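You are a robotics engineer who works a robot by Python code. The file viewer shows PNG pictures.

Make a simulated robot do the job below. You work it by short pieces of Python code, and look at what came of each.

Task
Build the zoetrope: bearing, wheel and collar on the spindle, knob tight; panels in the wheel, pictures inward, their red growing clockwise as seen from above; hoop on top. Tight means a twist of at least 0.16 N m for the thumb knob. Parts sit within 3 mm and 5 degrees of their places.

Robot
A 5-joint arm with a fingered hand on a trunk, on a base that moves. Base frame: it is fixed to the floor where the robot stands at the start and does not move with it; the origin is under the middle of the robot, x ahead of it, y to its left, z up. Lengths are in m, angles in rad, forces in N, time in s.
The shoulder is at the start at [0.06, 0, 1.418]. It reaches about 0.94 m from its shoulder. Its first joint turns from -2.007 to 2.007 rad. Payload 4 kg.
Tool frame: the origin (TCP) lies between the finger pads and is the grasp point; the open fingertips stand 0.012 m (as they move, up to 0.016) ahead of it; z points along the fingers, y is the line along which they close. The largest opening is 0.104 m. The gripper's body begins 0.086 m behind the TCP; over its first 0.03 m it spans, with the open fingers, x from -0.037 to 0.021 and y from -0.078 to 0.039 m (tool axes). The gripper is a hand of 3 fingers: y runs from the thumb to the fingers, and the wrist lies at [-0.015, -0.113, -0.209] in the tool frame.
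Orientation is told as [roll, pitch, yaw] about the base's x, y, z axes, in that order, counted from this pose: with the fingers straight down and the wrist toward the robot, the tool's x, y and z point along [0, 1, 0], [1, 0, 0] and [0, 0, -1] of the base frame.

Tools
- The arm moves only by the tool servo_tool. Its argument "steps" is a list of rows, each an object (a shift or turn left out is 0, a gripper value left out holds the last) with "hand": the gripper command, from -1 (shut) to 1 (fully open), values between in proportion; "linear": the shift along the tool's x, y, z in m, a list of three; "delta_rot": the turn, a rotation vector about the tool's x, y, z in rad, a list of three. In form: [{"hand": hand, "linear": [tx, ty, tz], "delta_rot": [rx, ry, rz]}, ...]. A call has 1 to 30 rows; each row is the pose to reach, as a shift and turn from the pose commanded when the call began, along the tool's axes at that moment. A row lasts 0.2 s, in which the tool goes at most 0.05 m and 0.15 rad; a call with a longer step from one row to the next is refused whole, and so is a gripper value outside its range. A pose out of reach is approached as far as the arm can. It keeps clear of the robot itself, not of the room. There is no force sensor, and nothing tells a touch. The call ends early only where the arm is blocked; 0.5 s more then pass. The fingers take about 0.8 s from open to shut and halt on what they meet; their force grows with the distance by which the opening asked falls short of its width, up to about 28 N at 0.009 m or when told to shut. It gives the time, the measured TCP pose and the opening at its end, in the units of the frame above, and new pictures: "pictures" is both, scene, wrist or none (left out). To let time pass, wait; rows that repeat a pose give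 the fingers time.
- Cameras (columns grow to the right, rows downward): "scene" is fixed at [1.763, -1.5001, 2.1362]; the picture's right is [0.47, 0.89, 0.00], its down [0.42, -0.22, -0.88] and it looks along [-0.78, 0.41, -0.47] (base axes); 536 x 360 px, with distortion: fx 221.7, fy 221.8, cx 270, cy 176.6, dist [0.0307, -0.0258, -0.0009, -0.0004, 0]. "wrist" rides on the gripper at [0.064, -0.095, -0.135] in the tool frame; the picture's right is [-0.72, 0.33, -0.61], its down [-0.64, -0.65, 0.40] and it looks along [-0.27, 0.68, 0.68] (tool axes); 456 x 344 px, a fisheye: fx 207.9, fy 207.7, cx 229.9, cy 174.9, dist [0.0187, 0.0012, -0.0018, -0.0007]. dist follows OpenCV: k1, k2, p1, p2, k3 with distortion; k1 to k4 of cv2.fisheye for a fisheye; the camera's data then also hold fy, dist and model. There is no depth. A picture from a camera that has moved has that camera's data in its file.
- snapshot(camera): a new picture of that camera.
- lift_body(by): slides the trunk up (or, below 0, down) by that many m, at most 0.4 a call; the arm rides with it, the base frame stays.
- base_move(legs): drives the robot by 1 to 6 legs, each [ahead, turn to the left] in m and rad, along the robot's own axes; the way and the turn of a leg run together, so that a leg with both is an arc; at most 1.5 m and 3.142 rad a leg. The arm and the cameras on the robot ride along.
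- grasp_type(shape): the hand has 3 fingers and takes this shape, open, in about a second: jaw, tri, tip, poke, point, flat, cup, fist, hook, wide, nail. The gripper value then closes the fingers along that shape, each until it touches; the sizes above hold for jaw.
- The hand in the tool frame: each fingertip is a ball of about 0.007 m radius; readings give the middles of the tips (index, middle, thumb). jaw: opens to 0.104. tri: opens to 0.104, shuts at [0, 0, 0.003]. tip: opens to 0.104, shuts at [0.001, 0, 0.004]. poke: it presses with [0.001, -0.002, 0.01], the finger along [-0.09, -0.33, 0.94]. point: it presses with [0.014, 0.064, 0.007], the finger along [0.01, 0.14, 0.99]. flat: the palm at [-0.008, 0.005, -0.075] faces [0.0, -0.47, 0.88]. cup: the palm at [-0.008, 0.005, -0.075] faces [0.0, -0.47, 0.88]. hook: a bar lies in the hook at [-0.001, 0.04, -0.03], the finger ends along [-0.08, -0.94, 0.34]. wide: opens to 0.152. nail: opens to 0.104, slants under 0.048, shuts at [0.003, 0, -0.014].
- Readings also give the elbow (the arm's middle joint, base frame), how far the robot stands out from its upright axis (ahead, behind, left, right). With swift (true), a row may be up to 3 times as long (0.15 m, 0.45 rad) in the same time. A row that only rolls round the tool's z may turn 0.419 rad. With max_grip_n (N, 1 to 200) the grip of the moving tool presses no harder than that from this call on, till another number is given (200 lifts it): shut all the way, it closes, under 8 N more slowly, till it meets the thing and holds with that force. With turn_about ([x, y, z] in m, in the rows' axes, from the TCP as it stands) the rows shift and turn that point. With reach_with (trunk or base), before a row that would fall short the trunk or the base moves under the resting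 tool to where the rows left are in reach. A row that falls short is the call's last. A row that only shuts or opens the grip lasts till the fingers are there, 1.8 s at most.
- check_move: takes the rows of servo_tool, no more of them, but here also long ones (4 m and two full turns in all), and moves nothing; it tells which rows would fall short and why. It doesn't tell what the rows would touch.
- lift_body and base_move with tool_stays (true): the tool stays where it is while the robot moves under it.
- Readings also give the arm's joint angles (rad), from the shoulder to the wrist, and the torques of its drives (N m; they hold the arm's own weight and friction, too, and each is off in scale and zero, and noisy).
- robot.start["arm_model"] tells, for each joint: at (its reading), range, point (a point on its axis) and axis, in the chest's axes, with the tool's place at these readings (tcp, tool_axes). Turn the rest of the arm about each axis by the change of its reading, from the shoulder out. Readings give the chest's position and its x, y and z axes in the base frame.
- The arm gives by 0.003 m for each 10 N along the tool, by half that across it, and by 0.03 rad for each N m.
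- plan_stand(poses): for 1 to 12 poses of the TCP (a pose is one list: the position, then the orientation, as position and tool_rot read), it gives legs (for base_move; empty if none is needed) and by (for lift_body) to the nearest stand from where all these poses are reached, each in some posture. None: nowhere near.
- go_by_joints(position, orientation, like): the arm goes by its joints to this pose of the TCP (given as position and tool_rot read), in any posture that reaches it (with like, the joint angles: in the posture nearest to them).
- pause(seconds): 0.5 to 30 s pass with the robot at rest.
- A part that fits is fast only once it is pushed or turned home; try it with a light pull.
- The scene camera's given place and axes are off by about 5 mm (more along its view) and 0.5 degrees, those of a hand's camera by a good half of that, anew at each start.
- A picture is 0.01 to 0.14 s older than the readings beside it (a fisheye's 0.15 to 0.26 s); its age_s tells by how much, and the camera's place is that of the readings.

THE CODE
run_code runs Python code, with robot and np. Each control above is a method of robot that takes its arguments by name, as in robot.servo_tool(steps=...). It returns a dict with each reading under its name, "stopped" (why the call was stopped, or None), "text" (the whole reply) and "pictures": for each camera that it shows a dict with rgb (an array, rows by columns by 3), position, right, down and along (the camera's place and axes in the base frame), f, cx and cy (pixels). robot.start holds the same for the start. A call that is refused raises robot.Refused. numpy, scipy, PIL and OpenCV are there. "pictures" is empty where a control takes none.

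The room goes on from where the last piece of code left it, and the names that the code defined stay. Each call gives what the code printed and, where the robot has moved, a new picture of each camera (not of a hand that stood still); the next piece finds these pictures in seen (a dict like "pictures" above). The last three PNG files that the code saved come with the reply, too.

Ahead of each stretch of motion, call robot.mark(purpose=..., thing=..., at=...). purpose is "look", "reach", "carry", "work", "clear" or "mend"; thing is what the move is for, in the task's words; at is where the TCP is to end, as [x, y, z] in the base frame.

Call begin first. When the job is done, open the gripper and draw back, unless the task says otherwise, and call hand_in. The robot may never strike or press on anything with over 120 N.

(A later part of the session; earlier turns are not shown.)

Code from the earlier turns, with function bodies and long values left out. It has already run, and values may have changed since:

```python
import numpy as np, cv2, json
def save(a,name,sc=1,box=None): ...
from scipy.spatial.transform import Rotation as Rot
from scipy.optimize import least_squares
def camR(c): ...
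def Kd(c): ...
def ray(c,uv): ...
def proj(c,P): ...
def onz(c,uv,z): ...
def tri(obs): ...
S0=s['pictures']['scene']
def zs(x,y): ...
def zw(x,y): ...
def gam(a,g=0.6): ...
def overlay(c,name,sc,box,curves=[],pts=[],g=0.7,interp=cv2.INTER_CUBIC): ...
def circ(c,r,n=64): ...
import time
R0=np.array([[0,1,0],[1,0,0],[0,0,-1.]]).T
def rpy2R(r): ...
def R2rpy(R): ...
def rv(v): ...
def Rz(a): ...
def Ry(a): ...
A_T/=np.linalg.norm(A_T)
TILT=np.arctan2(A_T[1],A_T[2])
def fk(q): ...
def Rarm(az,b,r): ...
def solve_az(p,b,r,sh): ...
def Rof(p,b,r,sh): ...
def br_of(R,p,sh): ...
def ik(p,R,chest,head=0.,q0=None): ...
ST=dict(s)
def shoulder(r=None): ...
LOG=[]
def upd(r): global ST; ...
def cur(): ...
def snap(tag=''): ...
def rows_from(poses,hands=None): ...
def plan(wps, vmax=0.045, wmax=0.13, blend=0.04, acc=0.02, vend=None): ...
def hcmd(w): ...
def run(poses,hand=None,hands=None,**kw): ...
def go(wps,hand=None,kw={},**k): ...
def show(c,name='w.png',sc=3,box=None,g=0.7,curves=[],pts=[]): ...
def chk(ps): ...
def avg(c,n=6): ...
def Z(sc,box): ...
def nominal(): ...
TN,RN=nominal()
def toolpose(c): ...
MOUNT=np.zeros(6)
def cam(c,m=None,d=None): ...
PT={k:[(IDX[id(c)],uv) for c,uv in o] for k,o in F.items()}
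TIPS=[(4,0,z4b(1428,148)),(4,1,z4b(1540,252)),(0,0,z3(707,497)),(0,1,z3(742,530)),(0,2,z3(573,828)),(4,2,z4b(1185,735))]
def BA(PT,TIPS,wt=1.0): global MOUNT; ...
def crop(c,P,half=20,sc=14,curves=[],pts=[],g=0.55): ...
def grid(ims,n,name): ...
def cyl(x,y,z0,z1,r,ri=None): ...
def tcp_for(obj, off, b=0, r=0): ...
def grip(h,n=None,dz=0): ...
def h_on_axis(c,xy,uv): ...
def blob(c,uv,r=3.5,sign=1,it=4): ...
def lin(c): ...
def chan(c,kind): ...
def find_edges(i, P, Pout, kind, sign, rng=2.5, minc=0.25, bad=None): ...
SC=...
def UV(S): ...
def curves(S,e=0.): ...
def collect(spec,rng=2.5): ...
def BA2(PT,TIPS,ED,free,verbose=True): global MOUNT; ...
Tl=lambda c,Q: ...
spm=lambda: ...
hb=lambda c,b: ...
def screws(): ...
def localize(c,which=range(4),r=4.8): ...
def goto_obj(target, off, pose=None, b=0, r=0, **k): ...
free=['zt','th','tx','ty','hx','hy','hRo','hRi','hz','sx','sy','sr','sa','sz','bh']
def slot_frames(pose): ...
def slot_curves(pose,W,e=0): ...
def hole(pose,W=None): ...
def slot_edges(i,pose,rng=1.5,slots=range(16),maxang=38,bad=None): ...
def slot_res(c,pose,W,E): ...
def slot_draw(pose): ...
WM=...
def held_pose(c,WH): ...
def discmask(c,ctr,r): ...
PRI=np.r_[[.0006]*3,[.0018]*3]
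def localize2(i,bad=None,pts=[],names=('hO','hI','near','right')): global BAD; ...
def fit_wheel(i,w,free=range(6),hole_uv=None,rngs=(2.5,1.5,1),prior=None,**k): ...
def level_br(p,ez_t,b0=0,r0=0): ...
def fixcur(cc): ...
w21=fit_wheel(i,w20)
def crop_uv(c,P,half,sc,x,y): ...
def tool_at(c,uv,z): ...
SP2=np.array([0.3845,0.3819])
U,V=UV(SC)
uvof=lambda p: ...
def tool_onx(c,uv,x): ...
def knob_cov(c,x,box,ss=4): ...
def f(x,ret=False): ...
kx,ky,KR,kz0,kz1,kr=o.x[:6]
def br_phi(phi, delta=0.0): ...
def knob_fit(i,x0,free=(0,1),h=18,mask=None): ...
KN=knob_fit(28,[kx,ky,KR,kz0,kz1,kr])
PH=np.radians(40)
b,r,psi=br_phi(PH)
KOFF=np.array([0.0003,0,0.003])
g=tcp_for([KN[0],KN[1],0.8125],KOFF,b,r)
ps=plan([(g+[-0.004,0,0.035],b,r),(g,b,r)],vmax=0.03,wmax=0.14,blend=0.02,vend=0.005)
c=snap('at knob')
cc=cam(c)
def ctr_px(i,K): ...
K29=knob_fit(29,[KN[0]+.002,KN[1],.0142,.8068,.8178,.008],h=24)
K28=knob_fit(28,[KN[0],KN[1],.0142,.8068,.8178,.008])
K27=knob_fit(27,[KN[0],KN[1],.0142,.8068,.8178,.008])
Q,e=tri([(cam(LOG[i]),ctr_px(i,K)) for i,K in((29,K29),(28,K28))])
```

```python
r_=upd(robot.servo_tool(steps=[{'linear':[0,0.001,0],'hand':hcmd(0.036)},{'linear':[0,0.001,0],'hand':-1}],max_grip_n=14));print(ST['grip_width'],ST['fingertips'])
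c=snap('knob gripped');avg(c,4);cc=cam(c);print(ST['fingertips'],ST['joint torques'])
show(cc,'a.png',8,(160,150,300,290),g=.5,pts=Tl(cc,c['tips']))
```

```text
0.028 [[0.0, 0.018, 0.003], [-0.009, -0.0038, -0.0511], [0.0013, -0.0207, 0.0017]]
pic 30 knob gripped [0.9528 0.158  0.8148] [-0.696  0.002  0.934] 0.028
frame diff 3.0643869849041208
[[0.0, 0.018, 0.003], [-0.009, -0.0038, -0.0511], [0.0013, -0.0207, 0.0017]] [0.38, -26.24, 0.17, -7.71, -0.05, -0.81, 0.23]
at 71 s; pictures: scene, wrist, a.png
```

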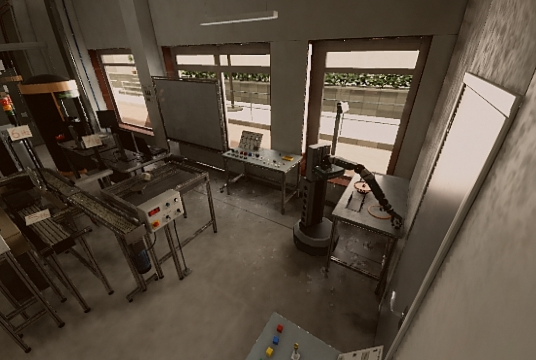

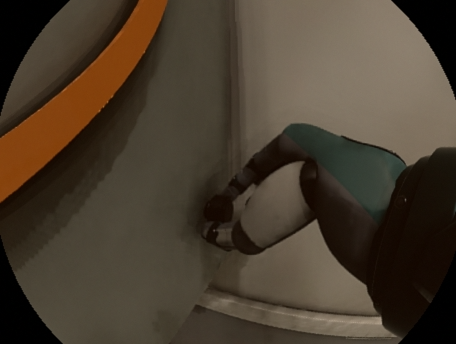

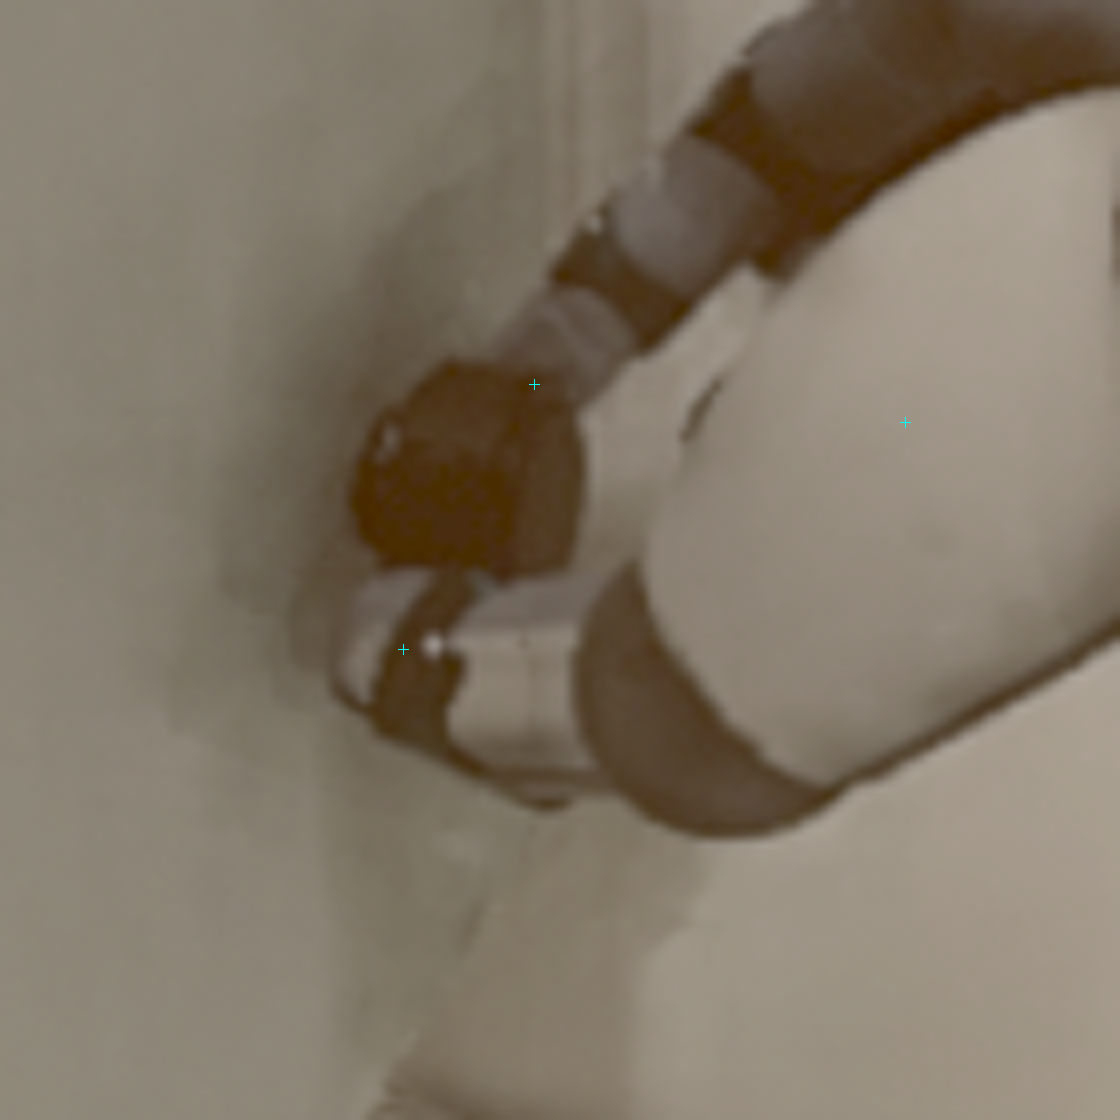

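```python
robot.mark(purpose='carry',thing='thumb knob',at=[0.384,0.381,0.922])
upd(robot.lift_body(by=0.10));print(ST['position'],ST['fingertips'],ST['chest position'])
g=tcp_for([*SP2,0.9385],[0.0005,-0.0012,0.0025],b,r)
ps=plan([([0.80,0.21,0.965],b,r),(g+[0.03,-0.01,0.02],b,r),(g,b,r)],blend=0.05)
if chk(ps):
    run(ps);c=snap('knob over spindle');avg(c,8);i=len(LOG)-1;cc=cam(c);print(ST['fingertips'],ST['joint torques'])
    show(cc,'a.png',10,(160,160,280,270),g=.5,pts=Tl(cc,c['tips']));w=fit_wheel(i,w21,maxang=50);show(cc,'b.png',curves=slot_draw(w))
```

```text
[0.954, 0.1573, 0.9149] [[0.0, 0.018, 0.003], [-0.0092, -0.0026, -0.0593], [0.0013, -0.0207, 0.0017]] [0.1291, 0.0003, 1.2874]
would fall short: row 15, 16 (row 15: the arm would meet the robot's body; short by 0.027 m and 0.052 rad; the last pose is in reach with the trunk moved by 0.05 m; with reach_with the robot looks for a place from which the rows are in reach)
fingertips at the last pose, as now bent (base frame): [[0.38, 0.4, 0.938], [0.354, 0.371, 0.992], [0.389, 0.362, 0.938]]
at 73 s; pictures: scene, wrist
```

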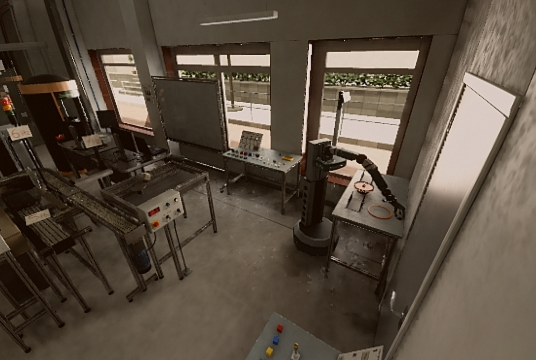

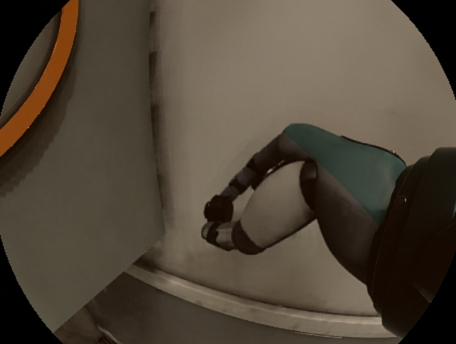

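```python
print('desk corners',onz(S0,(286,172),.8),onz(S0,(300,156),.8),onz(S0,(283,213),0))
r_=upd(robot.base_move(legs=[[-0.15,0]]));print(ST['position'],ST['robot x, y, heading'],ST['chest position'],ST['fingertips'])
g=tcp_for([*SP2,0.9385],[0.0005,-0.0012,0.0025],b,r)
ps=plan([([0.72,0.20,0.965],b,r),(g+[0.03,-0.01,0.02],b,r),(g,b,r)],blend=0.05)
if chk(ps):
    run(ps);c=snap('knob over spindle');avg(c,8);i=len(LOG)-1;cc=cam(c);print(ST['fingertips'],ST['joint torques'])
    show(cc,'a.png',10,(160,160,280,270),g=.5,pts=Tl(cc,c['tips']));w=fit_wheel(i,w21,maxang=50);show(cc,'b.png',curves=slot_draw(w))
```

```text
desk corners [-0.4467 -0.0997  0.8   ] [-0.8066  0.3704  0.8   ] [-0.5949 -0.032   0.    ]
[0.804, 0.1567, 0.9164] [-0.0206, -0.0011, -0.0] [-0.0207, 0.0001, 1.2875] [[0.0, 0.018, 0.003], [-0.0092, -0.0026, -0.0593], [0.0013, -0.0207, 0.0017]]
at [0.3858 0.3825 0.9406] err mm [ 2.5 -0.6 -0.1] rot err [-0.001  0.001 -0.002] grip 0.0277 t 77.9
pic 31 knob over spindle [0.3858 0.3825 0.9406] [-0.697  0.001  1.582] 0.0277
frame diff 1.8238091595267238
[[0.0, 0.018, 0.003], [-0.0092, -0.0026, -0.0593], [0.0013, -0.0194, 0.0019]] [-0.09, -18.39, 0.59, -3.03, -0.05, -0.72, 0.28]
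code25:27: RuntimeWarning: invalid value encountered in scalar divide
  w=np.clip(g[j-12:j+13]-0.3*g[j],0,None);s0=(w@ss[j-12:j+13])/w.sum()
Traceback (most recent call last):
  File "code58", line 8, in <module>
    show(cc,'a.png',10,(160,160,280,270),g=.5,pts=Tl(cc,c['tips']));w=fit_wheel(i,w21,maxang=50);show(cc,'b.png',curves=slot_draw(w))
                                                                      ~~~~~~~~~^^^^^^^^^^^^^^^^^
  File "code37", line 29, in fit_wheel
    o=least_squares(f,w[free],loss='soft_l1',x_scale='jac');w=un(o.x)
ValueError: Residuals are not finite in the initial point.
at 78 s; pictures: scene, wrist, a.png
```

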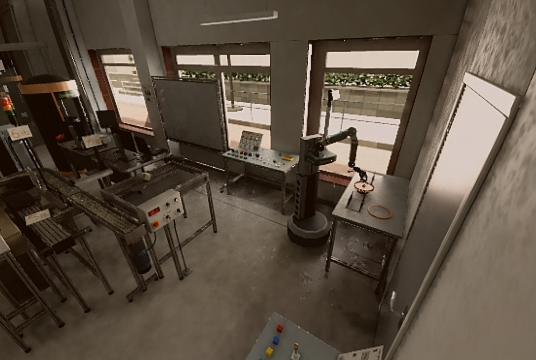

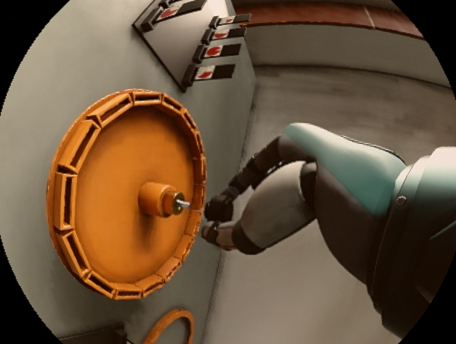

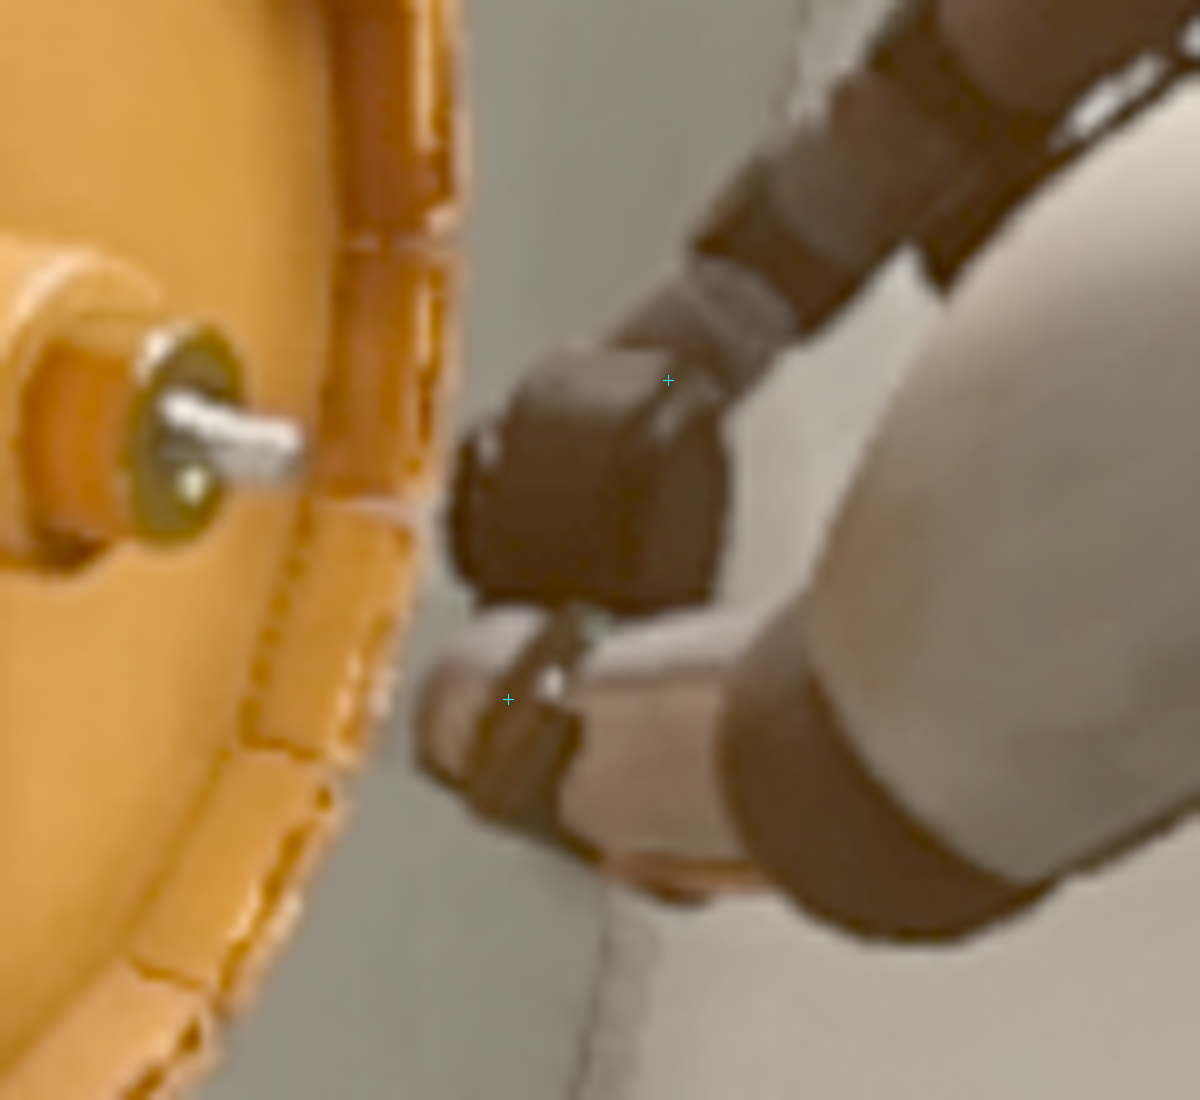

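```python
_fe=find_edges
def find_edges(*a,**k):
    with np.errstate(all='ignore'): E=_fe(*a,**k)
    return E[np.isfinite(E).all(1)]
i=31;cc=cam(LOG[i]);w=fit_wheel(i,w21,maxang=50)
def knob_curves(ctr,t,R=.0142,h=.011,hb=.007,rb=.008):
    M=rv([t[0],t[1],0]);return [ctr+circ([0,0,z],r_)@M.T for z,r_ in((h/2,R-.001),(-h/2,R),(-h/2-hb,rb),(-h/2,rb))]
tp=Tl(cc,LOG[i]['tips']);ctr=(tp[0]+tp[2])/2;print(ctr,tp)
ims=[]
for t in ((0,0),(0,.1),(0,-.1),(.1,0),(-.1,0),(0,.2)):
    ims.append(crop(cc,ctr-[0,0,.01],26,10,knob_curves(ctr,t)+[circ([*w[:2],.900],.01),circ([*w[:2],.910],.003)],g=.45))
grid(ims,3,'a.png')
```

```text
wheel [ 0.3823  0.3817  0.8534 -0.0012  0.0055  0.4013] 228 0.3
[0.3866 0.3829 0.9376] [[0.3872 0.4016 0.9376]
 [0.3545 0.3807 0.9913]
 [0.3859 0.3642 0.9376]]
at 78 s; pictures: a.png
```

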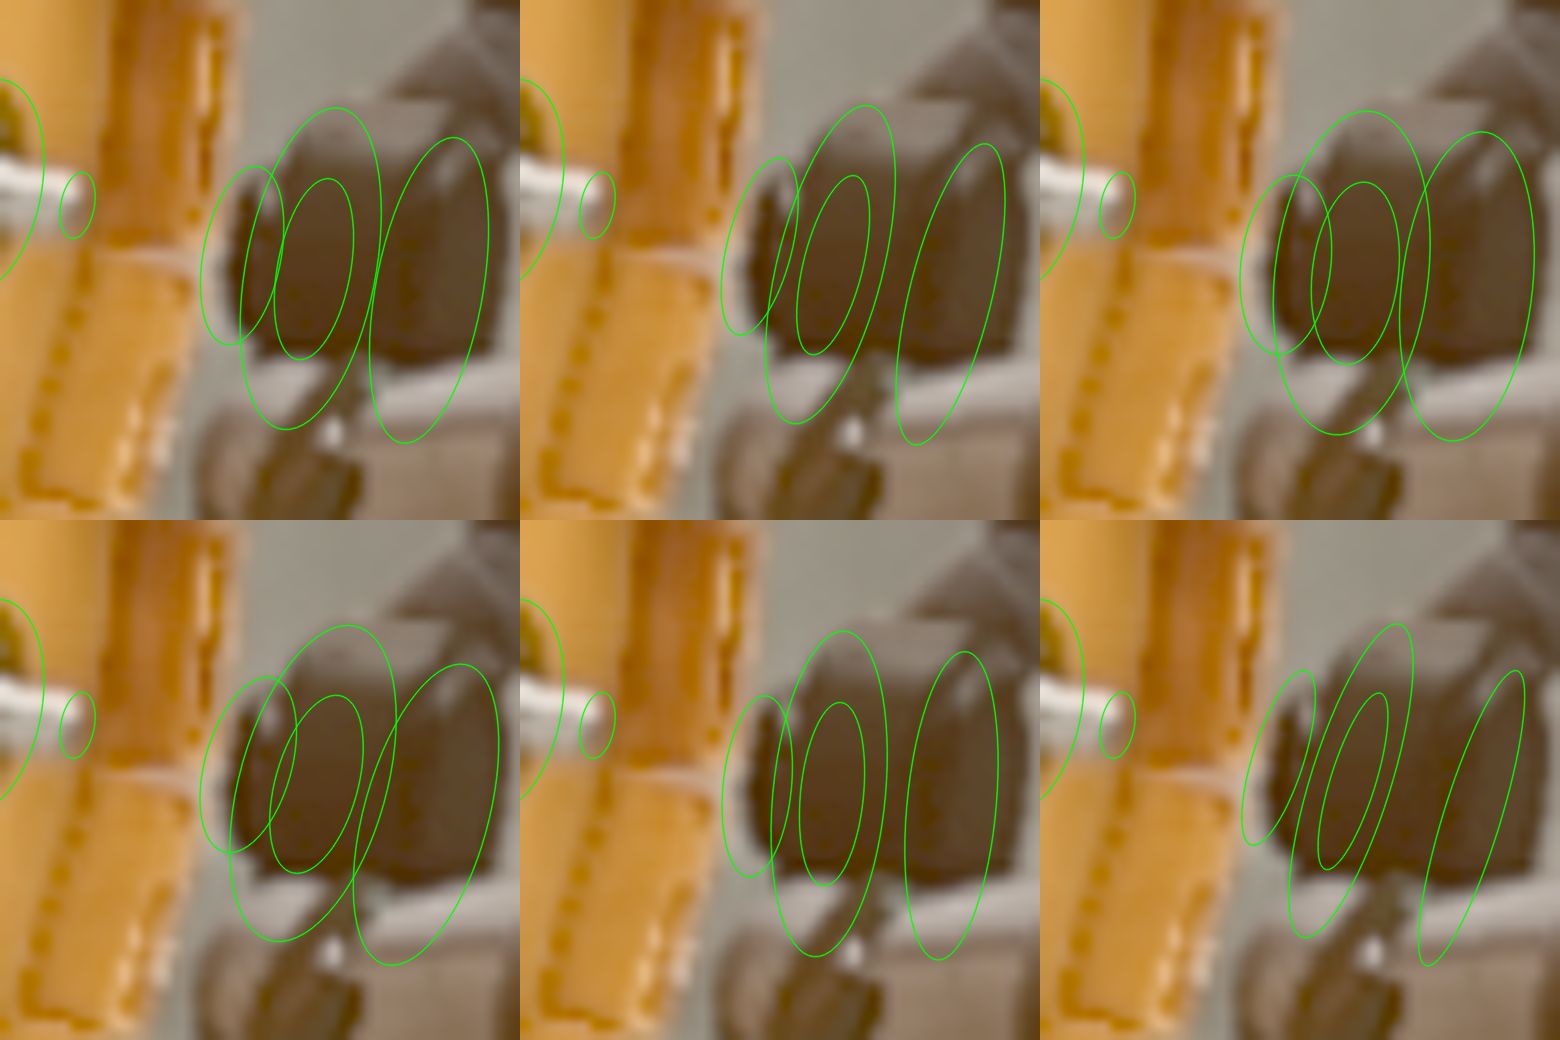

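```python
from scipy.spatial import ConvexHull
def knob_sd(c,ctr,t,S,G):
    R,h,hb,rb,bv=S;M=rv([t[0],t[1],0]);best=np.full(len(G),99.)
    for rings in ([(h/2,R-bv),(h/2-bv,R),(-h/2+bv,R),(-h/2,R-bv)],[(-h/2,rb),(-h/2-hb,rb)]):
        hh=ConvexHull(proj(c,np.vstack([ctr+circ([0,0,z],r_,48)[:-1]@M.T for z,r_ in rings])));best=np.minimum(best,(G@hh.equations[:,:2].T+hh.equations[:,2]).max(1))
    return best
za=Z(10,(160,160));zb=Z(8,(160,150))
G31=np.array([za(*p) for p in [(727,440),(733,490),(729,540),(716,595),(575,350),(620,349),(655,350),(540,368),(518,400),(475,428),(452,470),(447,510),(455,560)]])
G29=np.array([zb(*p) for p in [(570,410),(577,460),(570,530),(548,590),(470,355),(520,362),(440,620),(480,626),(415,375),(395,402),(375,570),(398,605),(365,430),(348,470),(347,505),(358,535)]])
N31=np.array([za(*p) for p in [(635,440),(622,490),(622,545),(632,595)]])
c29=cam(LOG[29])
def f(x):
    S=[x[0],x[1],x[2],x[3],.0008];k29=np.r_[x[4:6],.7998+x[2]+x[1]/2];k31=x[6:9];t=x[9:11]
    ring=proj(cc,k31+circ([0,0,x[1]/2-.0004],x[0]-.0004,400)@rv([*t,0]).T);dn=[np.min(np.hypot(*(ring-q).T)) for q in N31]
    return np.r_[knob_sd(c29,k29,(0,0),S,G29)/.3,knob_sd(cc,k31,t,S,G31)/.3,np.array(dn)/.8,(k31-ctr)/[.001,.001,.003],(k29[:2]-[.956,.1568])/.001,(x[:4]-[.0138,.011,.007,.008])/.001]
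o=least_squares(f,np.r_[.0138,.011,.007,.008,.956,.1568,ctr+[0,0,.001],-.05,0],x_scale=np.r_[[.001]*9,.05,.05]);print(o.x,o.cost,np.sqrt(np.diag(np.linalg.inv(o.jac.T@o.jac))))
KS=o.x[:4];k31=o.x[6:9];t31=o.x[9:11]
grid([crop(cc,ctr-[0,0,.01],26,14,knob_curves(k31,t31,*KS),g=.45),crop(c29,[.956,.157,.81],26,14,knob_curves(np.r_[o.x[4:6],.7998+KS[2]+KS[1]/2],(0,0),*KS),g=.45)],2,'a.png')
```

```text
[ 0.0145  0.0121  0.0062  0.0078  0.9565  0.157   0.386   0.384   0.9395 -0.0866 -0.0253] 12.181651231057606 [0.0001 0.0002 0.0002 0.0002 0.0004 0.0001 0.0007 0.0006 0.0004 0.0197 0.0159]
at 78 s; pictures: a.png
```

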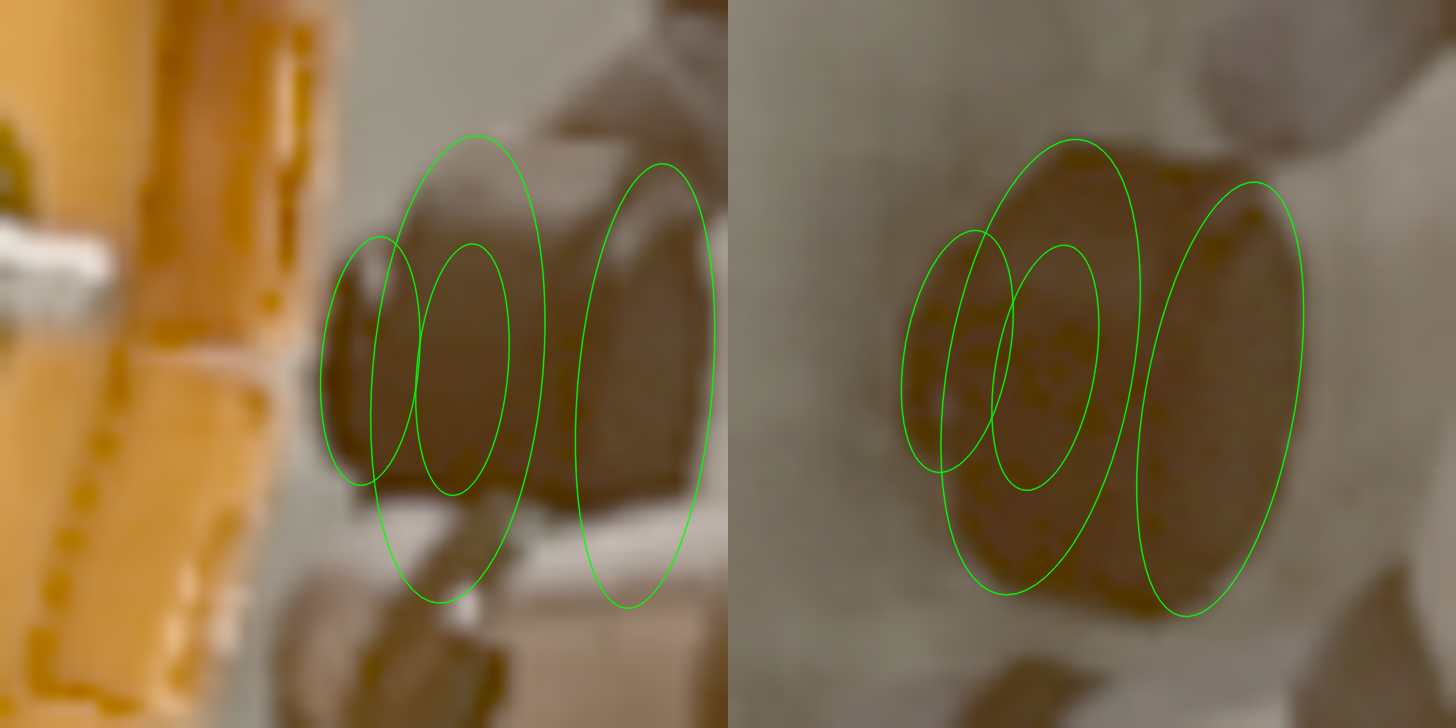

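```python
WS=np.array([0.3845,0.3817,0.8545,0,0,0.401])
def BA3(PT,TIPS,ED,SE,free,verbose=True):
    global MOUNT,WS,WM
    ks=[k for k in PT if not k.startswith('screw')];ids=sorted({i for o in PT.values() for i,_ in o}|{e[0] for e in ED}|set(SE))
    n=len(ids);wk=['Rs','a','b']
    x0=np.r_[MOUNT,np.concatenate([LOG[i].get('d',np.zeros(6)) for i in ids]),WS,[WM[k] for k in wk],[SC[k] for k in free],np.concatenate([tri([(cam(LOG[i]),uv) for i,uv in PT[k]])[0] for k in ks])]
    allk=ks+['screw%d'%k for k in range(4)];o0=6+6*n+9
    ob={i:([j for j,k in enumerate(allk) for ii,uv in PT[k] if ii==i],np.array([uv for k in allk for ii,uv in PT[k] if ii==i]).reshape(-1,2)) for i in ids}
    sig=np.array([.15 if k.startswith('screw') else .4 for k in allk])
    def un(x):
        S=dict(SC);S.update(zip(free,x[o0:o0+len(free)]));a=S['sa']-np.arange(4)*np.pi/2;W=dict(WM);W.update(zip(wk,x[o0-3:o0]))
        return x[:6],x[6:6+6*n].reshape(-1,6),S,np.vstack([x[o0+len(free):].reshape(-1,3),np.c_[S['sx']+S['sr']*np.cos(a),S['sy']+S['sr']*np.sin(a),0*a+S['sz']]]),x[o0-9:o0-3],W
    for i in ids: cam(LOG[i])
    lite={i:{k:LOG[i][k] for k in('tp','f','fy','cx','cy','dist','model','tips')} for i in ids}
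    def f(x):
        m,D,S,Pp,w,W=un(x);cs={i:cam(lite[i],m,D[j]) for j,i in enumerate(ids)};cu=curves(S);sc=slot_curves(w,W).reshape(-1,3)
        r=[m/np.r_[[.003]*3,[.005]*3],(D/PRI).ravel(),[S['bh']/.2,(w[0]-S['sx'])/.0004,(w[1]-S['sy'])/.0004,w[3]/.004,w[4]/.004]]
        for i,(js,uv) in ob.items():
            if js: r.append(((np.atleast_2d(proj(cs[i],Pp[js]))-uv)/sig[js][:,None]).ravel())
        for i,j,uv in TIPS:
            c=cam(lite[i],m); r.append((proj(c,c['p']+c['R']@c['tips'][j])-uv)/1.5)
        for i,name,E in ED:
            e=((proj(cs[i],cu[name][E[:,0].astype(int)])-E[:,1:3])*E[:,3:5]).sum(1)+(S['bh'] if name[0]=='h' else 0)
            r.append(e/0.15*min(1,np.sqrt(6/len(e))))
        for i,E in SE.items(): r.append(((proj(cs[i],sc[E[:,0].astype(int)])-E[:,1:3])*E[:,3:5]).sum(1)/.3*.4)
        return np.concatenate(r)
    o=least_squares(f,x0,loss='soft_l1',x_scale='jac',max_nfev=8);m,D,S,Pp,WS,WM=un(o.x);MOUNT=m;SC.update(S)
    sd=np.sqrt(np.diag(np.linalg.pinv(o.jac.T@o.jac)))
    for j,i in enumerate(ids): LOG[i]['d']=D[j]
    print('mount',m,'sd',sd[:6],'cost',o.cost,len(o.fun));print(np.c_[ids,D][-12:]);print({k:round(float(S[k]),4) for k in free});print(WS,WM)
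    return dict(zip(allk,Pp))
PT['knob head']=[(27,ctr_px(27,K27)),(28,ctr_px(28,K28)),(29,proj(c29,np.r_[o.x[4:6],.812]))]
G31c=proj(cc,k31)
spec={'hO':[2,3,4,5,8,9,10,11,12,13,14,15,22,23,27,28,29],'hI':[2,3,4,5,8,9,10,11,12,13,14,15,22,23,27,28,29,31],'near':[2,10,11,12,14,21,24,26],'right':[0,1,2,3,4,5,8,22,23,27]}
t0=time.time();ED=collect(spec,2.5);SE={i:slot_edges(i,fit_wheel(i,w21),1.0) for i in (21,24,25,26,31)}
P=BA3(PT,TIPS,ED,SE,free);print(time.time()-t0,P['knob head'])
```

```text
wheel [0.3845 0.3815 0.8553 0.0046 0.0063 0.4024] 258 0.2
wheel [0.3841 0.3818 0.8547 0.005  0.0043 0.4018] 262 0.2
wheel [0.3837 0.3822 0.8536 0.0038 0.0011 0.4004] 215 0.24
wheel [0.3849 0.3815 0.8551 0.0047 0.0032 0.4008] 260 0.2
wheel [0.3824 0.3818 0.8536 0.0006 0.002  0.4015] 185 0.29
mount [-0.0023 -0.0014 -0.0004 -0.002  -0.0035  0.0005] sd [0.0004 0.0005 0.0008 0.0008 0.0007 0.0012] cost 422.3415297888494 4133
[[14.     -0.      0.0006 -0.0005  0.0009 -0.0006 -0.0005]
 [15.      0.     -0.     -0.0003 -0.0019 -0.0001  0.0001]
 [21.     -0.0002  0.0014 -0.0005  0.0046 -0.0008  0.0028]
 [22.      0.0006 -0.0006  0.0005 -0.0009  0.0005 -0.0015]
 [23.     -0.0002 -0.0003 -0.0002 -0.0009 -0.0012 -0.0014]
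 [24.     -0.0002 -0.0005  0.0012  0.0006  0.0001  0.0024]
 [25.      0.0003 -0.0002  0.0004 -0.0022 -0.0022  0.0014]
 [26.     -0.0002  0.     -0.0003  0.      0.0011  0.0005]
 [27.      0.0019  0.0002  0.0001  0.0005 -0.001  -0.0049]
 [28.      0.0012 -0.0002 -0.0004  0.0002 -0.0047 -0.0034]
 [29.     -0.0002 -0.0007 -0.0001 -0.001   0.001   0.0019]
 [31.      0.0015 -0.      0.0007 -0.0011 -0.0017  0.0008]]
{'zt': 0.7998, 'th': 0.5317, 'tx': 0.5275, 'ty': -0.1957, 'hx': 0.7293, 'hy': 0.2254, 'hRo': 0.106, 'hRi': 0.0923, 'hz': 0.8129, 'sx': 0.3854, 'sy': 0.3822, 'sr': 0.0457, 'sa': 1.3188, 'sz': 0.81, 'bh': -0.0451}
[ 0.3844  0.3817  0.8544  0.0028 -0.0021  0.4006] {'Rs': np.float64(0.09636750204008816), 'a': np.float64(0.01537866055650528), 'b': np.float64(0.002648180216829876), 'zs': np.float64(0.02023386281155216), 'hub': np.float64(0.03309730507197857)}
19.224658489227295 [0.956  0.156  0.8127]
at 78 s; pictures: none, as the robot has not moved
```

```python
class O_: pass
def gn(f,x0,it=5,eps=1e-6,**k):
    x=np.array(x0,float)
    for _ in range(it):
        r=f(x);J=np.stack([(f(x+eps*e)-r)/eps for e in np.eye(len(x))],1)
        dx=np.zeros(len(x))
        for __ in range(6):
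            w=(1+(r+J@dx)**2)**-.25;dx=np.linalg.lstsq(J*w[:,None],-r*w,rcond=None)[0]
        x=x+dx
    o=O_();o.x=x;o.fun=f(x);o.jac=J*w[:,None];o.cost=float((np.sqrt(1+o.fun**2)-1).sum());return o
_ls=least_squares
least_squares=lambda f,x0,**k:gn(f,x0,it=3)
try: P=BA3(PT,TIPS,ED,SE,free)
finally: least_squares=_ls
print(P['knob head'])
```

```text
mount [-0.0024 -0.0021  0.0002 -0.0025 -0.0036  0.0007] sd [0.0003 0.0004 0.0006 0.0007 0.0006 0.0009] cost 250.00369120339133 4133
[[14.     -0.      0.0006 -0.0007  0.0005 -0.0004 -0.0009]
 [15.     -0.0001 -0.0004  0.     -0.0003 -0.0001 -0.0014]
 [21.     -0.0003  0.0019 -0.0006  0.0019 -0.0014  0.0027]
 [22.      0.0005 -0.0005  0.0003 -0.0009  0.0004 -0.0013]
 [23.     -0.0002 -0.0001 -0.0003 -0.0005 -0.001  -0.0011]
 [24.     -0.0001 -0.0002  0.0012 -0.0011  0.0007  0.0025]
 [25.      0.0006 -0.0003  0.0008 -0.0006 -0.      0.0013]
 [26.     -0.0005  0.0003 -0.0003 -0.0005  0.0002  0.0013]
 [27.      0.001   0.0003  0.0002  0.0013 -0.0009 -0.0033]
 [28.      0.0008  0.0005 -0.0003  0.0001 -0.0004 -0.0018]
 [29.     -0.0003 -0.0004  0.0003 -0.0003  0.0012  0.0012]
 [31.      0.0009 -0.0003  0.0004  0.0008 -0.0014  0.0006]]
{'zt': 0.7993, 'th': 0.5312, 'tx': 0.5266, 'ty': -0.1953, 'hx': 0.728, 'hy': 0.2249, 'hRo': 0.1058, 'hRi': 0.092, 'hz': 0.8127, 'sx': 0.385, 'sy': 0.3815, 'sr': 0.0456, 'sa': 1.3182, 'sz': 0.81, 'bh': -0.0551}
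[0.3849 0.3816 0.8527 0.0022 0.0025 0.4016] {'Rs': np.float64(0.09698618696184252), 'a': np.float64(0.01554621229482097), 'b': np.float64(0.002653608022978194), 'zs': np.float64(0.02023386281155216), 'hub': np.float64(0.03309730507197857)}
[0.955  0.1558 0.8124]
at 78 s; pictures: none, as the robot has not moved
```

```python
cc=cam(LOG[31]);fixcur(cc);SP2=np.array([0.3849,0.3815])
tp=Tl(cc,LOG[31]['tips']);ctr=(tp[0]+tp[2])/2;v=ray(cc,G31c);k31=cc['position']+v*((ctr+[0,0,.0015]-cc['position'])@v);print(ctr,k31)
print('tip z',h_on_axis(cc,SP2,za(292,452)),'collar top',h_on_axis(cc,SP2,za(183,436)))
ez=rv([*t31,0])@[0,0,1.];KEZ=cc['R'].T@ez;KB=cc['R'].T@(k31-ez*(KS[1]/2+KS[2])-cc['p'])
b1,r1=level_br(cc['p'],KEZ,b,r);print(b,r,b1,r1,KB)
g=tcp_for([*SP2,0.9135],KB,b1,r1)
run(plan([(g+[0,0,.004],b1,r1),(g,b1,r1)],vmax=0.012,acc=0.008,blend=.004,vend=.002))
c=snap('knob at tip');avg(c,8);i=len(LOG)-1;cc=cam(c);print(ST['fingertips'],ST['joint torques'],Tl(cc,KB))
w=fit_wheel(i,WS,free=(0,1,2,5))
def knob_in(cc):
    ez=cc['R']@KEZ;return knob_curves(Tl(cc,KB)[0]+ez*(KS[1]/2+KS[2]),np.cross([0,0,1],ez)[:2],*KS)
grid([crop(cc,[*SP2,.915],26,14,g=.45),crop(cc,[*SP2,.915],26,14,knob_in(cc)+[circ([*w[:2],.900],.01),circ([*w[:2],.910],.003)],g=.45,pts=Tl(cc,KB))],2,'a.png')
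```

```text
[0.3875 0.3826 0.938 ] [0.3873 0.383  0.9397]
tip z (np.float64(0.9087164111788253), array([-0.0676,  0.3423])) collar top (np.float64(0.8968595124094955), array([ 0.0451, -0.2216]))
-0.26669939361753414 -0.9486048696335637 -0.3193251250927607 -0.8567350046985857 [ 0.0074 -0.0014  0.0106]
at [0.3825 0.3826 0.9259] err mm [-1.6  0.8 -0.5] rot err [-0.001 -0.001  0.003] grip 0.0277 t 78.8
pic 32 knob at tip [0.3825 0.3826 0.9259] [-0.674 -0.086  1.523] 0.0277
frame diff 5.126755235958113
[[0.0, 0.018, 0.003], [-0.0092, -0.0026, -0.0593], [0.0013, -0.0194, 0.0019]] [0.09, -18.46, 0.07, -2.85, -0.01, -0.92, 0.15] [[0.3831 0.3829 0.913 ]]
wheel [0.3838 0.382  0.852  0.0022 0.0025 0.4025] 187 0.35
at 79 s; pictures: scene, wrist, a.png
```

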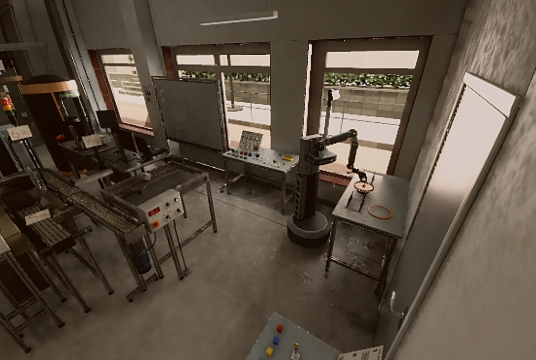

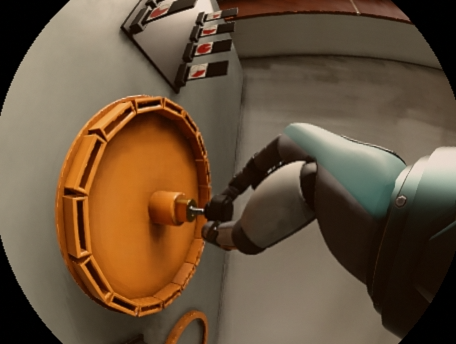

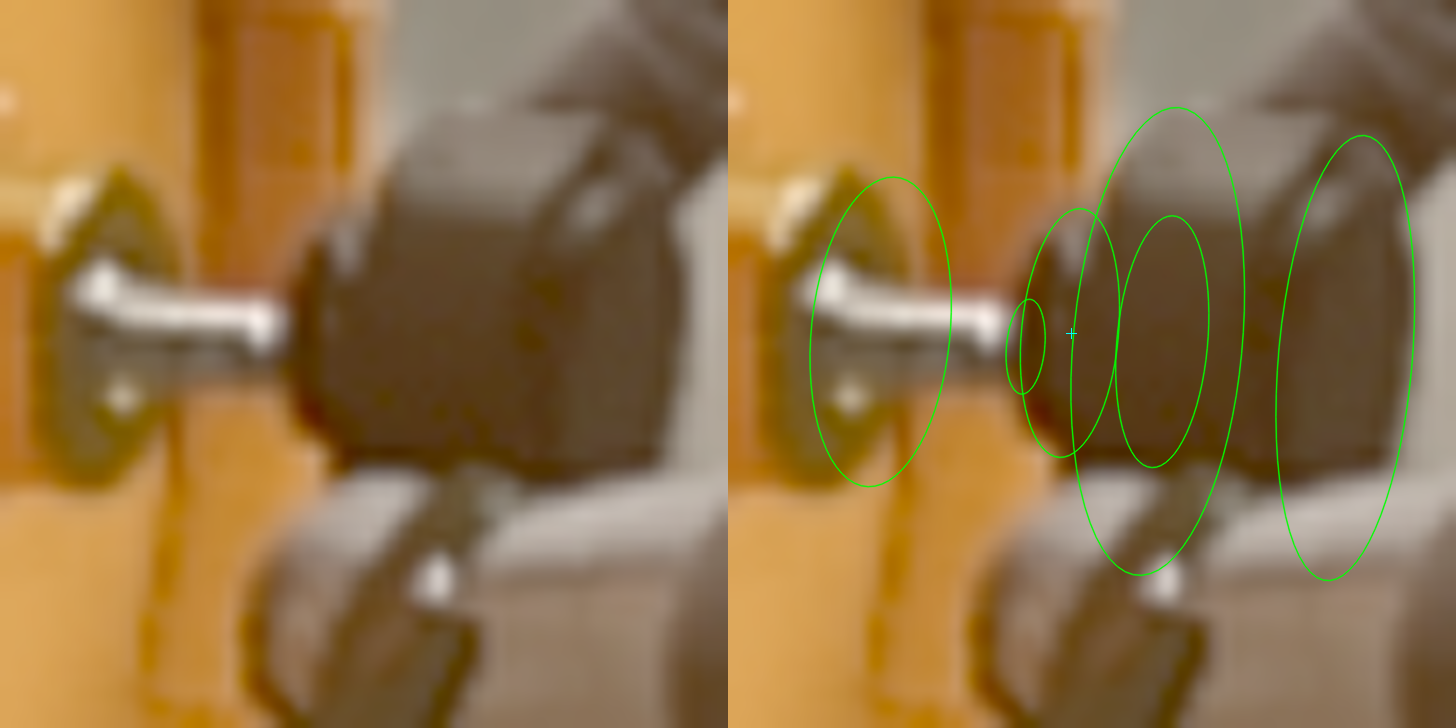

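```python
fixcur(cc);p,R=cur();d=np.array([0.3840,0.3817,0])-Tl(cc,KB)[0]*[1,1,0];print(d)
run([(p+d+[0,0,-dz],R) for dz in (0.001,0.003,0.005,0.0065,0.0075)])
def kview(tag,n=5):
    c=snap(tag);avg(c,n);i=len(LOG)-1;cc=cam(c);print(ST['fingertips'],ST['joint torques'],Tl(cc,KB))
    w=fit_wheel(i,WS,free=(0,1,2,5));return cc,w
cc,w=kview('knob on tip')
grid([crop(cc,[*SP2,.91],26,14,g=.45),crop(cc,[*SP2,.91],26,14,knob_in(cc)+[circ([*w[:2],w[2]+.0445],.01),circ([*w[:2],w[2]+.056],.003)],g=.45,pts=Tl(cc,KB))],2,'a.png')
```

```text
[ 0.0009 -0.0012  0.    ]
at [0.3838 0.3805 0.9176] err mm [ 0.6 -1.5 -0.9] rot err [-0.003 -0.    -0.001] grip 0.0276 t 80.1
pic 33 knob on tip [0.3838 0.3805 0.9176] [-0.674 -0.084  1.522] 0.0276
frame diff 5.295536260709914
[[0.0, 0.018, 0.003], [-0.0086, -0.0019, -0.0593], [0.0013, -0.0194, 0.0019]] [-0.03, -18.55, -0.01, -3.35, -0.03, -0.98, 0.23] [[0.3846 0.3804 0.9054]]
wheel [0.3849 0.3807 0.8514 0.0022 0.0025 0.4015] 187 0.34
at 80 s; pictures: scene, wrist, a.png
```

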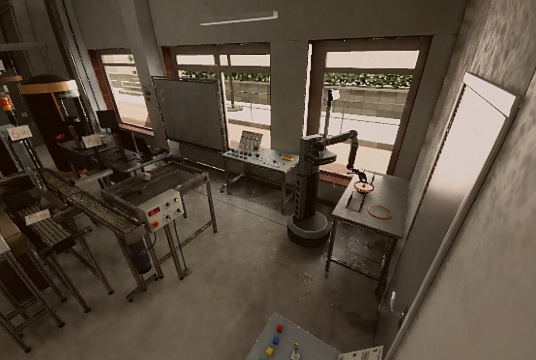

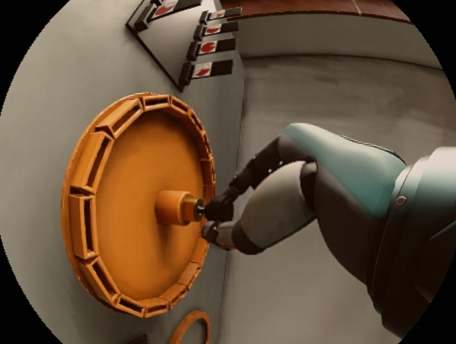

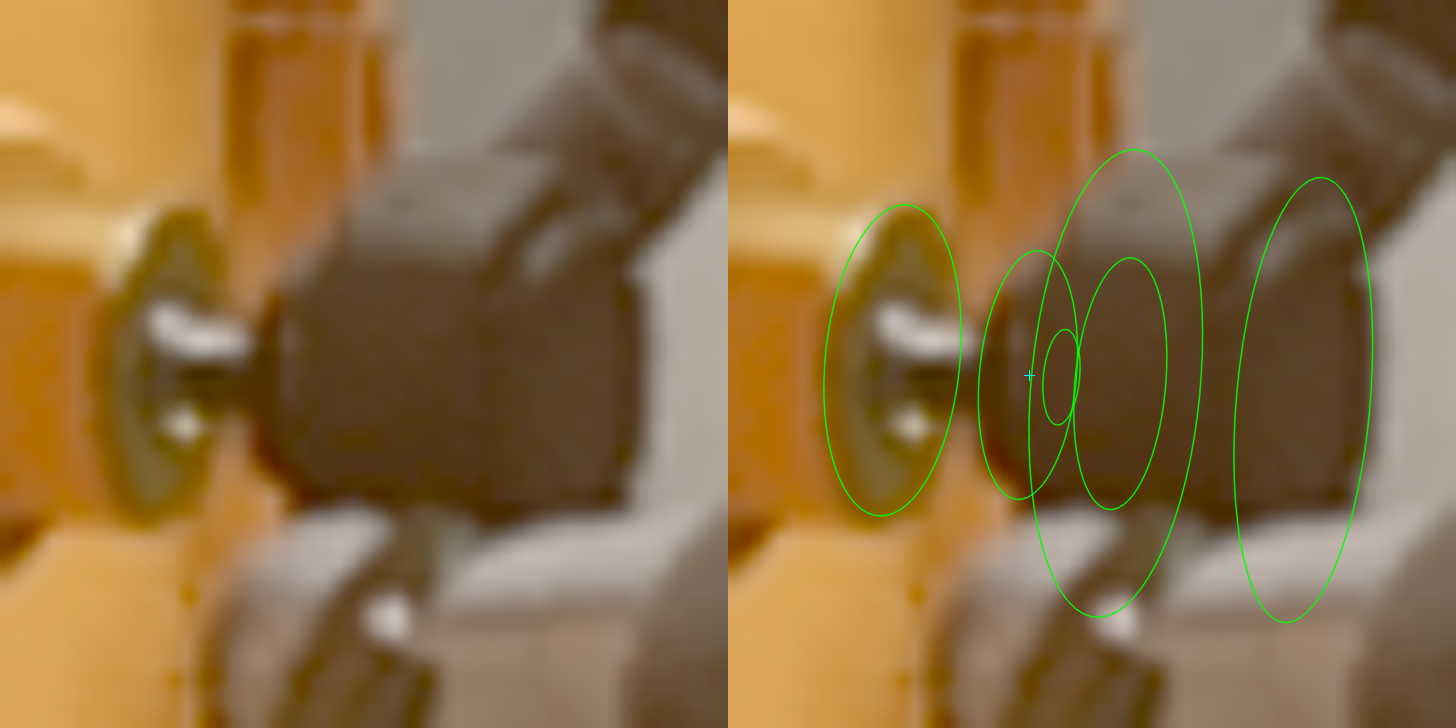

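```python
p,R=cur()
run([(p+[0.0002,0.0002,-dz],R) for dz in (0.0015,0.003,0.004)])
cc,w=kview('knob on tip 2');print('gap',Tl(cc,KB)[0][2]-w[2]-.0445)
grid([crop(cc,[*SP2,.91],26,14,g=.45),crop(cc,[*SP2,.91],26,14,knob_in(cc)+[circ([*w[:2],w[2]+.0445],.01)],g=.45,pts=Tl(cc,KB))],2,'a.png')
```

```text
at [0.3824 0.3815 0.9156] err mm [-1.6  0.8  2. ] rot err [ 0.001 -0.001 -0.002] grip 0.0276 t 81.0
pic 34 knob on tip 2 [0.3824 0.3815 0.9156] [-0.675 -0.085  1.52 ] 0.0276
frame diff 4.719181371549028
[[0.0002, 0.0191, 0.003], [-0.0086, -0.0019, -0.0593], [0.0004, -0.02, 0.0021]] [1.15, -18.81, 0.09, -2.66, -0.01, -0.88, 0.23] [[0.3837 0.3809 0.9023]]
wheel [0.3834 0.381  0.8519 0.0022 0.0025 0.4008] 187 0.35
gap 0.005880602542698718
at 81 s; pictures: scene, wrist, a.png
```

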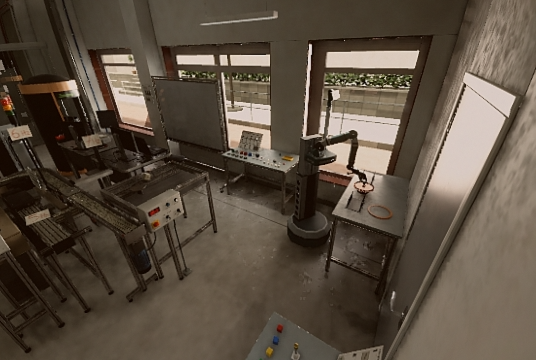

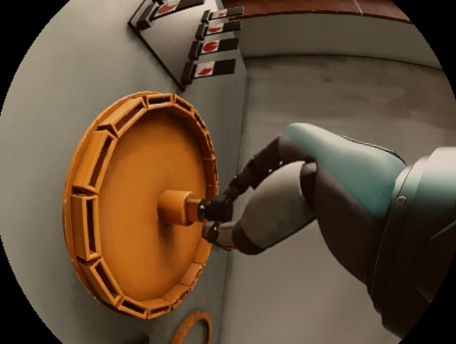

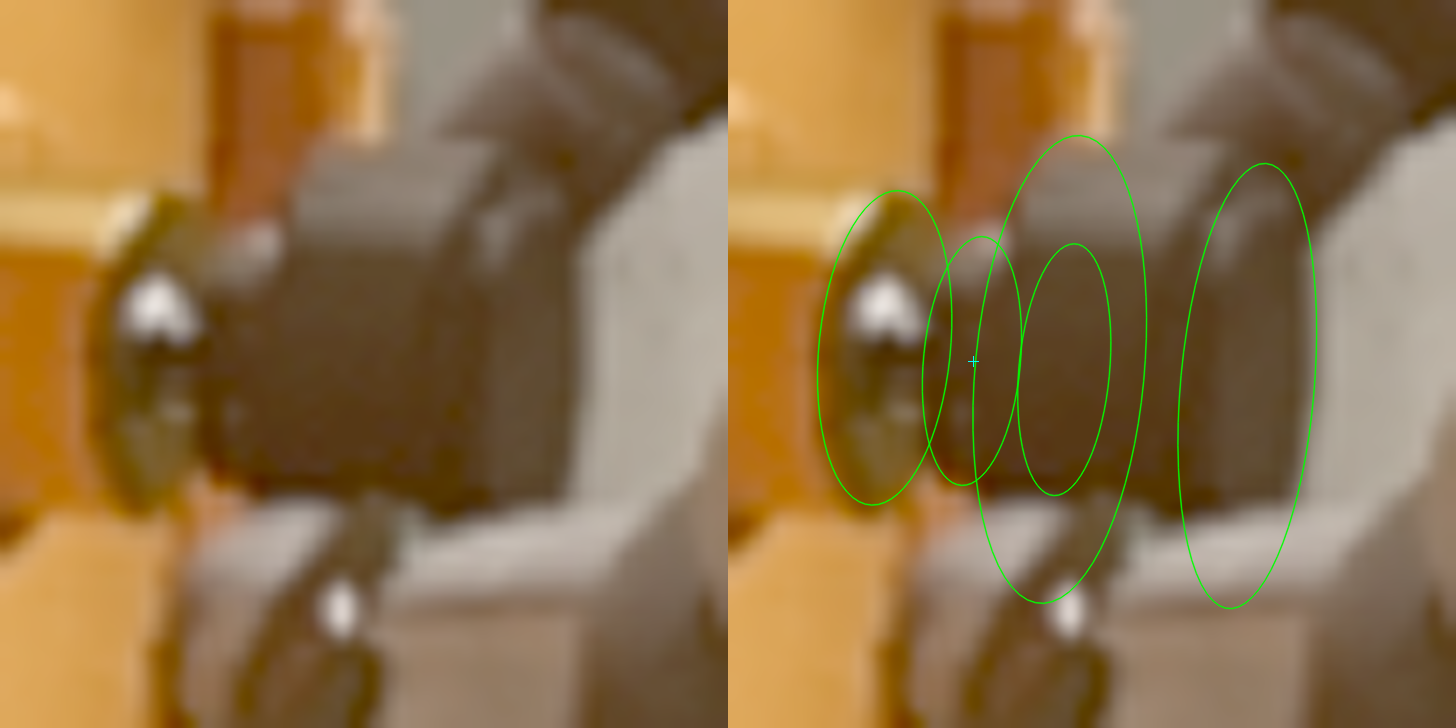

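```python
p,R=cur()
run([(p+[0,0,-dz],R) for dz in (0.001,0.0017)]);print(ST['joint torques'])
cc,w=kview('knob on tip 3');print('gap',Tl(cc,KB)[0][2]-w[2]-.0445)
grid([crop(cc,[*SP2,.91],26,14,g=.45),crop(cc,[*SP2,.91],26,14,knob_in(cc)+[circ([*w[:2],w[2]+.0445],.01)],g=.45,pts=Tl(cc,KB))],2,'a.png')
```

```text
at [0.382  0.3814 0.9151] err mm [-0.4 -0.1  1.2] rot err [ 0.002 -0.     0.004] grip 0.0276 t 81.4
[0.45, -17.12, -0.02, -2.12, -0.06, -0.45, 0.34]
pic 35 knob on tip 3 [0.382  0.3814 0.9151] [-0.675 -0.087  1.524] 0.0276
frame diff 0.7671167380660955
[[0.0002, 0.0191, 0.003], [-0.0086, -0.0019, -0.0593], [-0.001, -0.0199, 0.0016]] [0.45, -17.12, -0.02, -2.12, -0.06, -0.45, 0.34] [[0.3832 0.3808 0.9019]]
wheel [0.3828 0.3814 0.8521 0.0022 0.0025 0.4006] 183 0.34
gap 0.005287708535038002
at 81 s; pictures: scene, wrist, a.png
```

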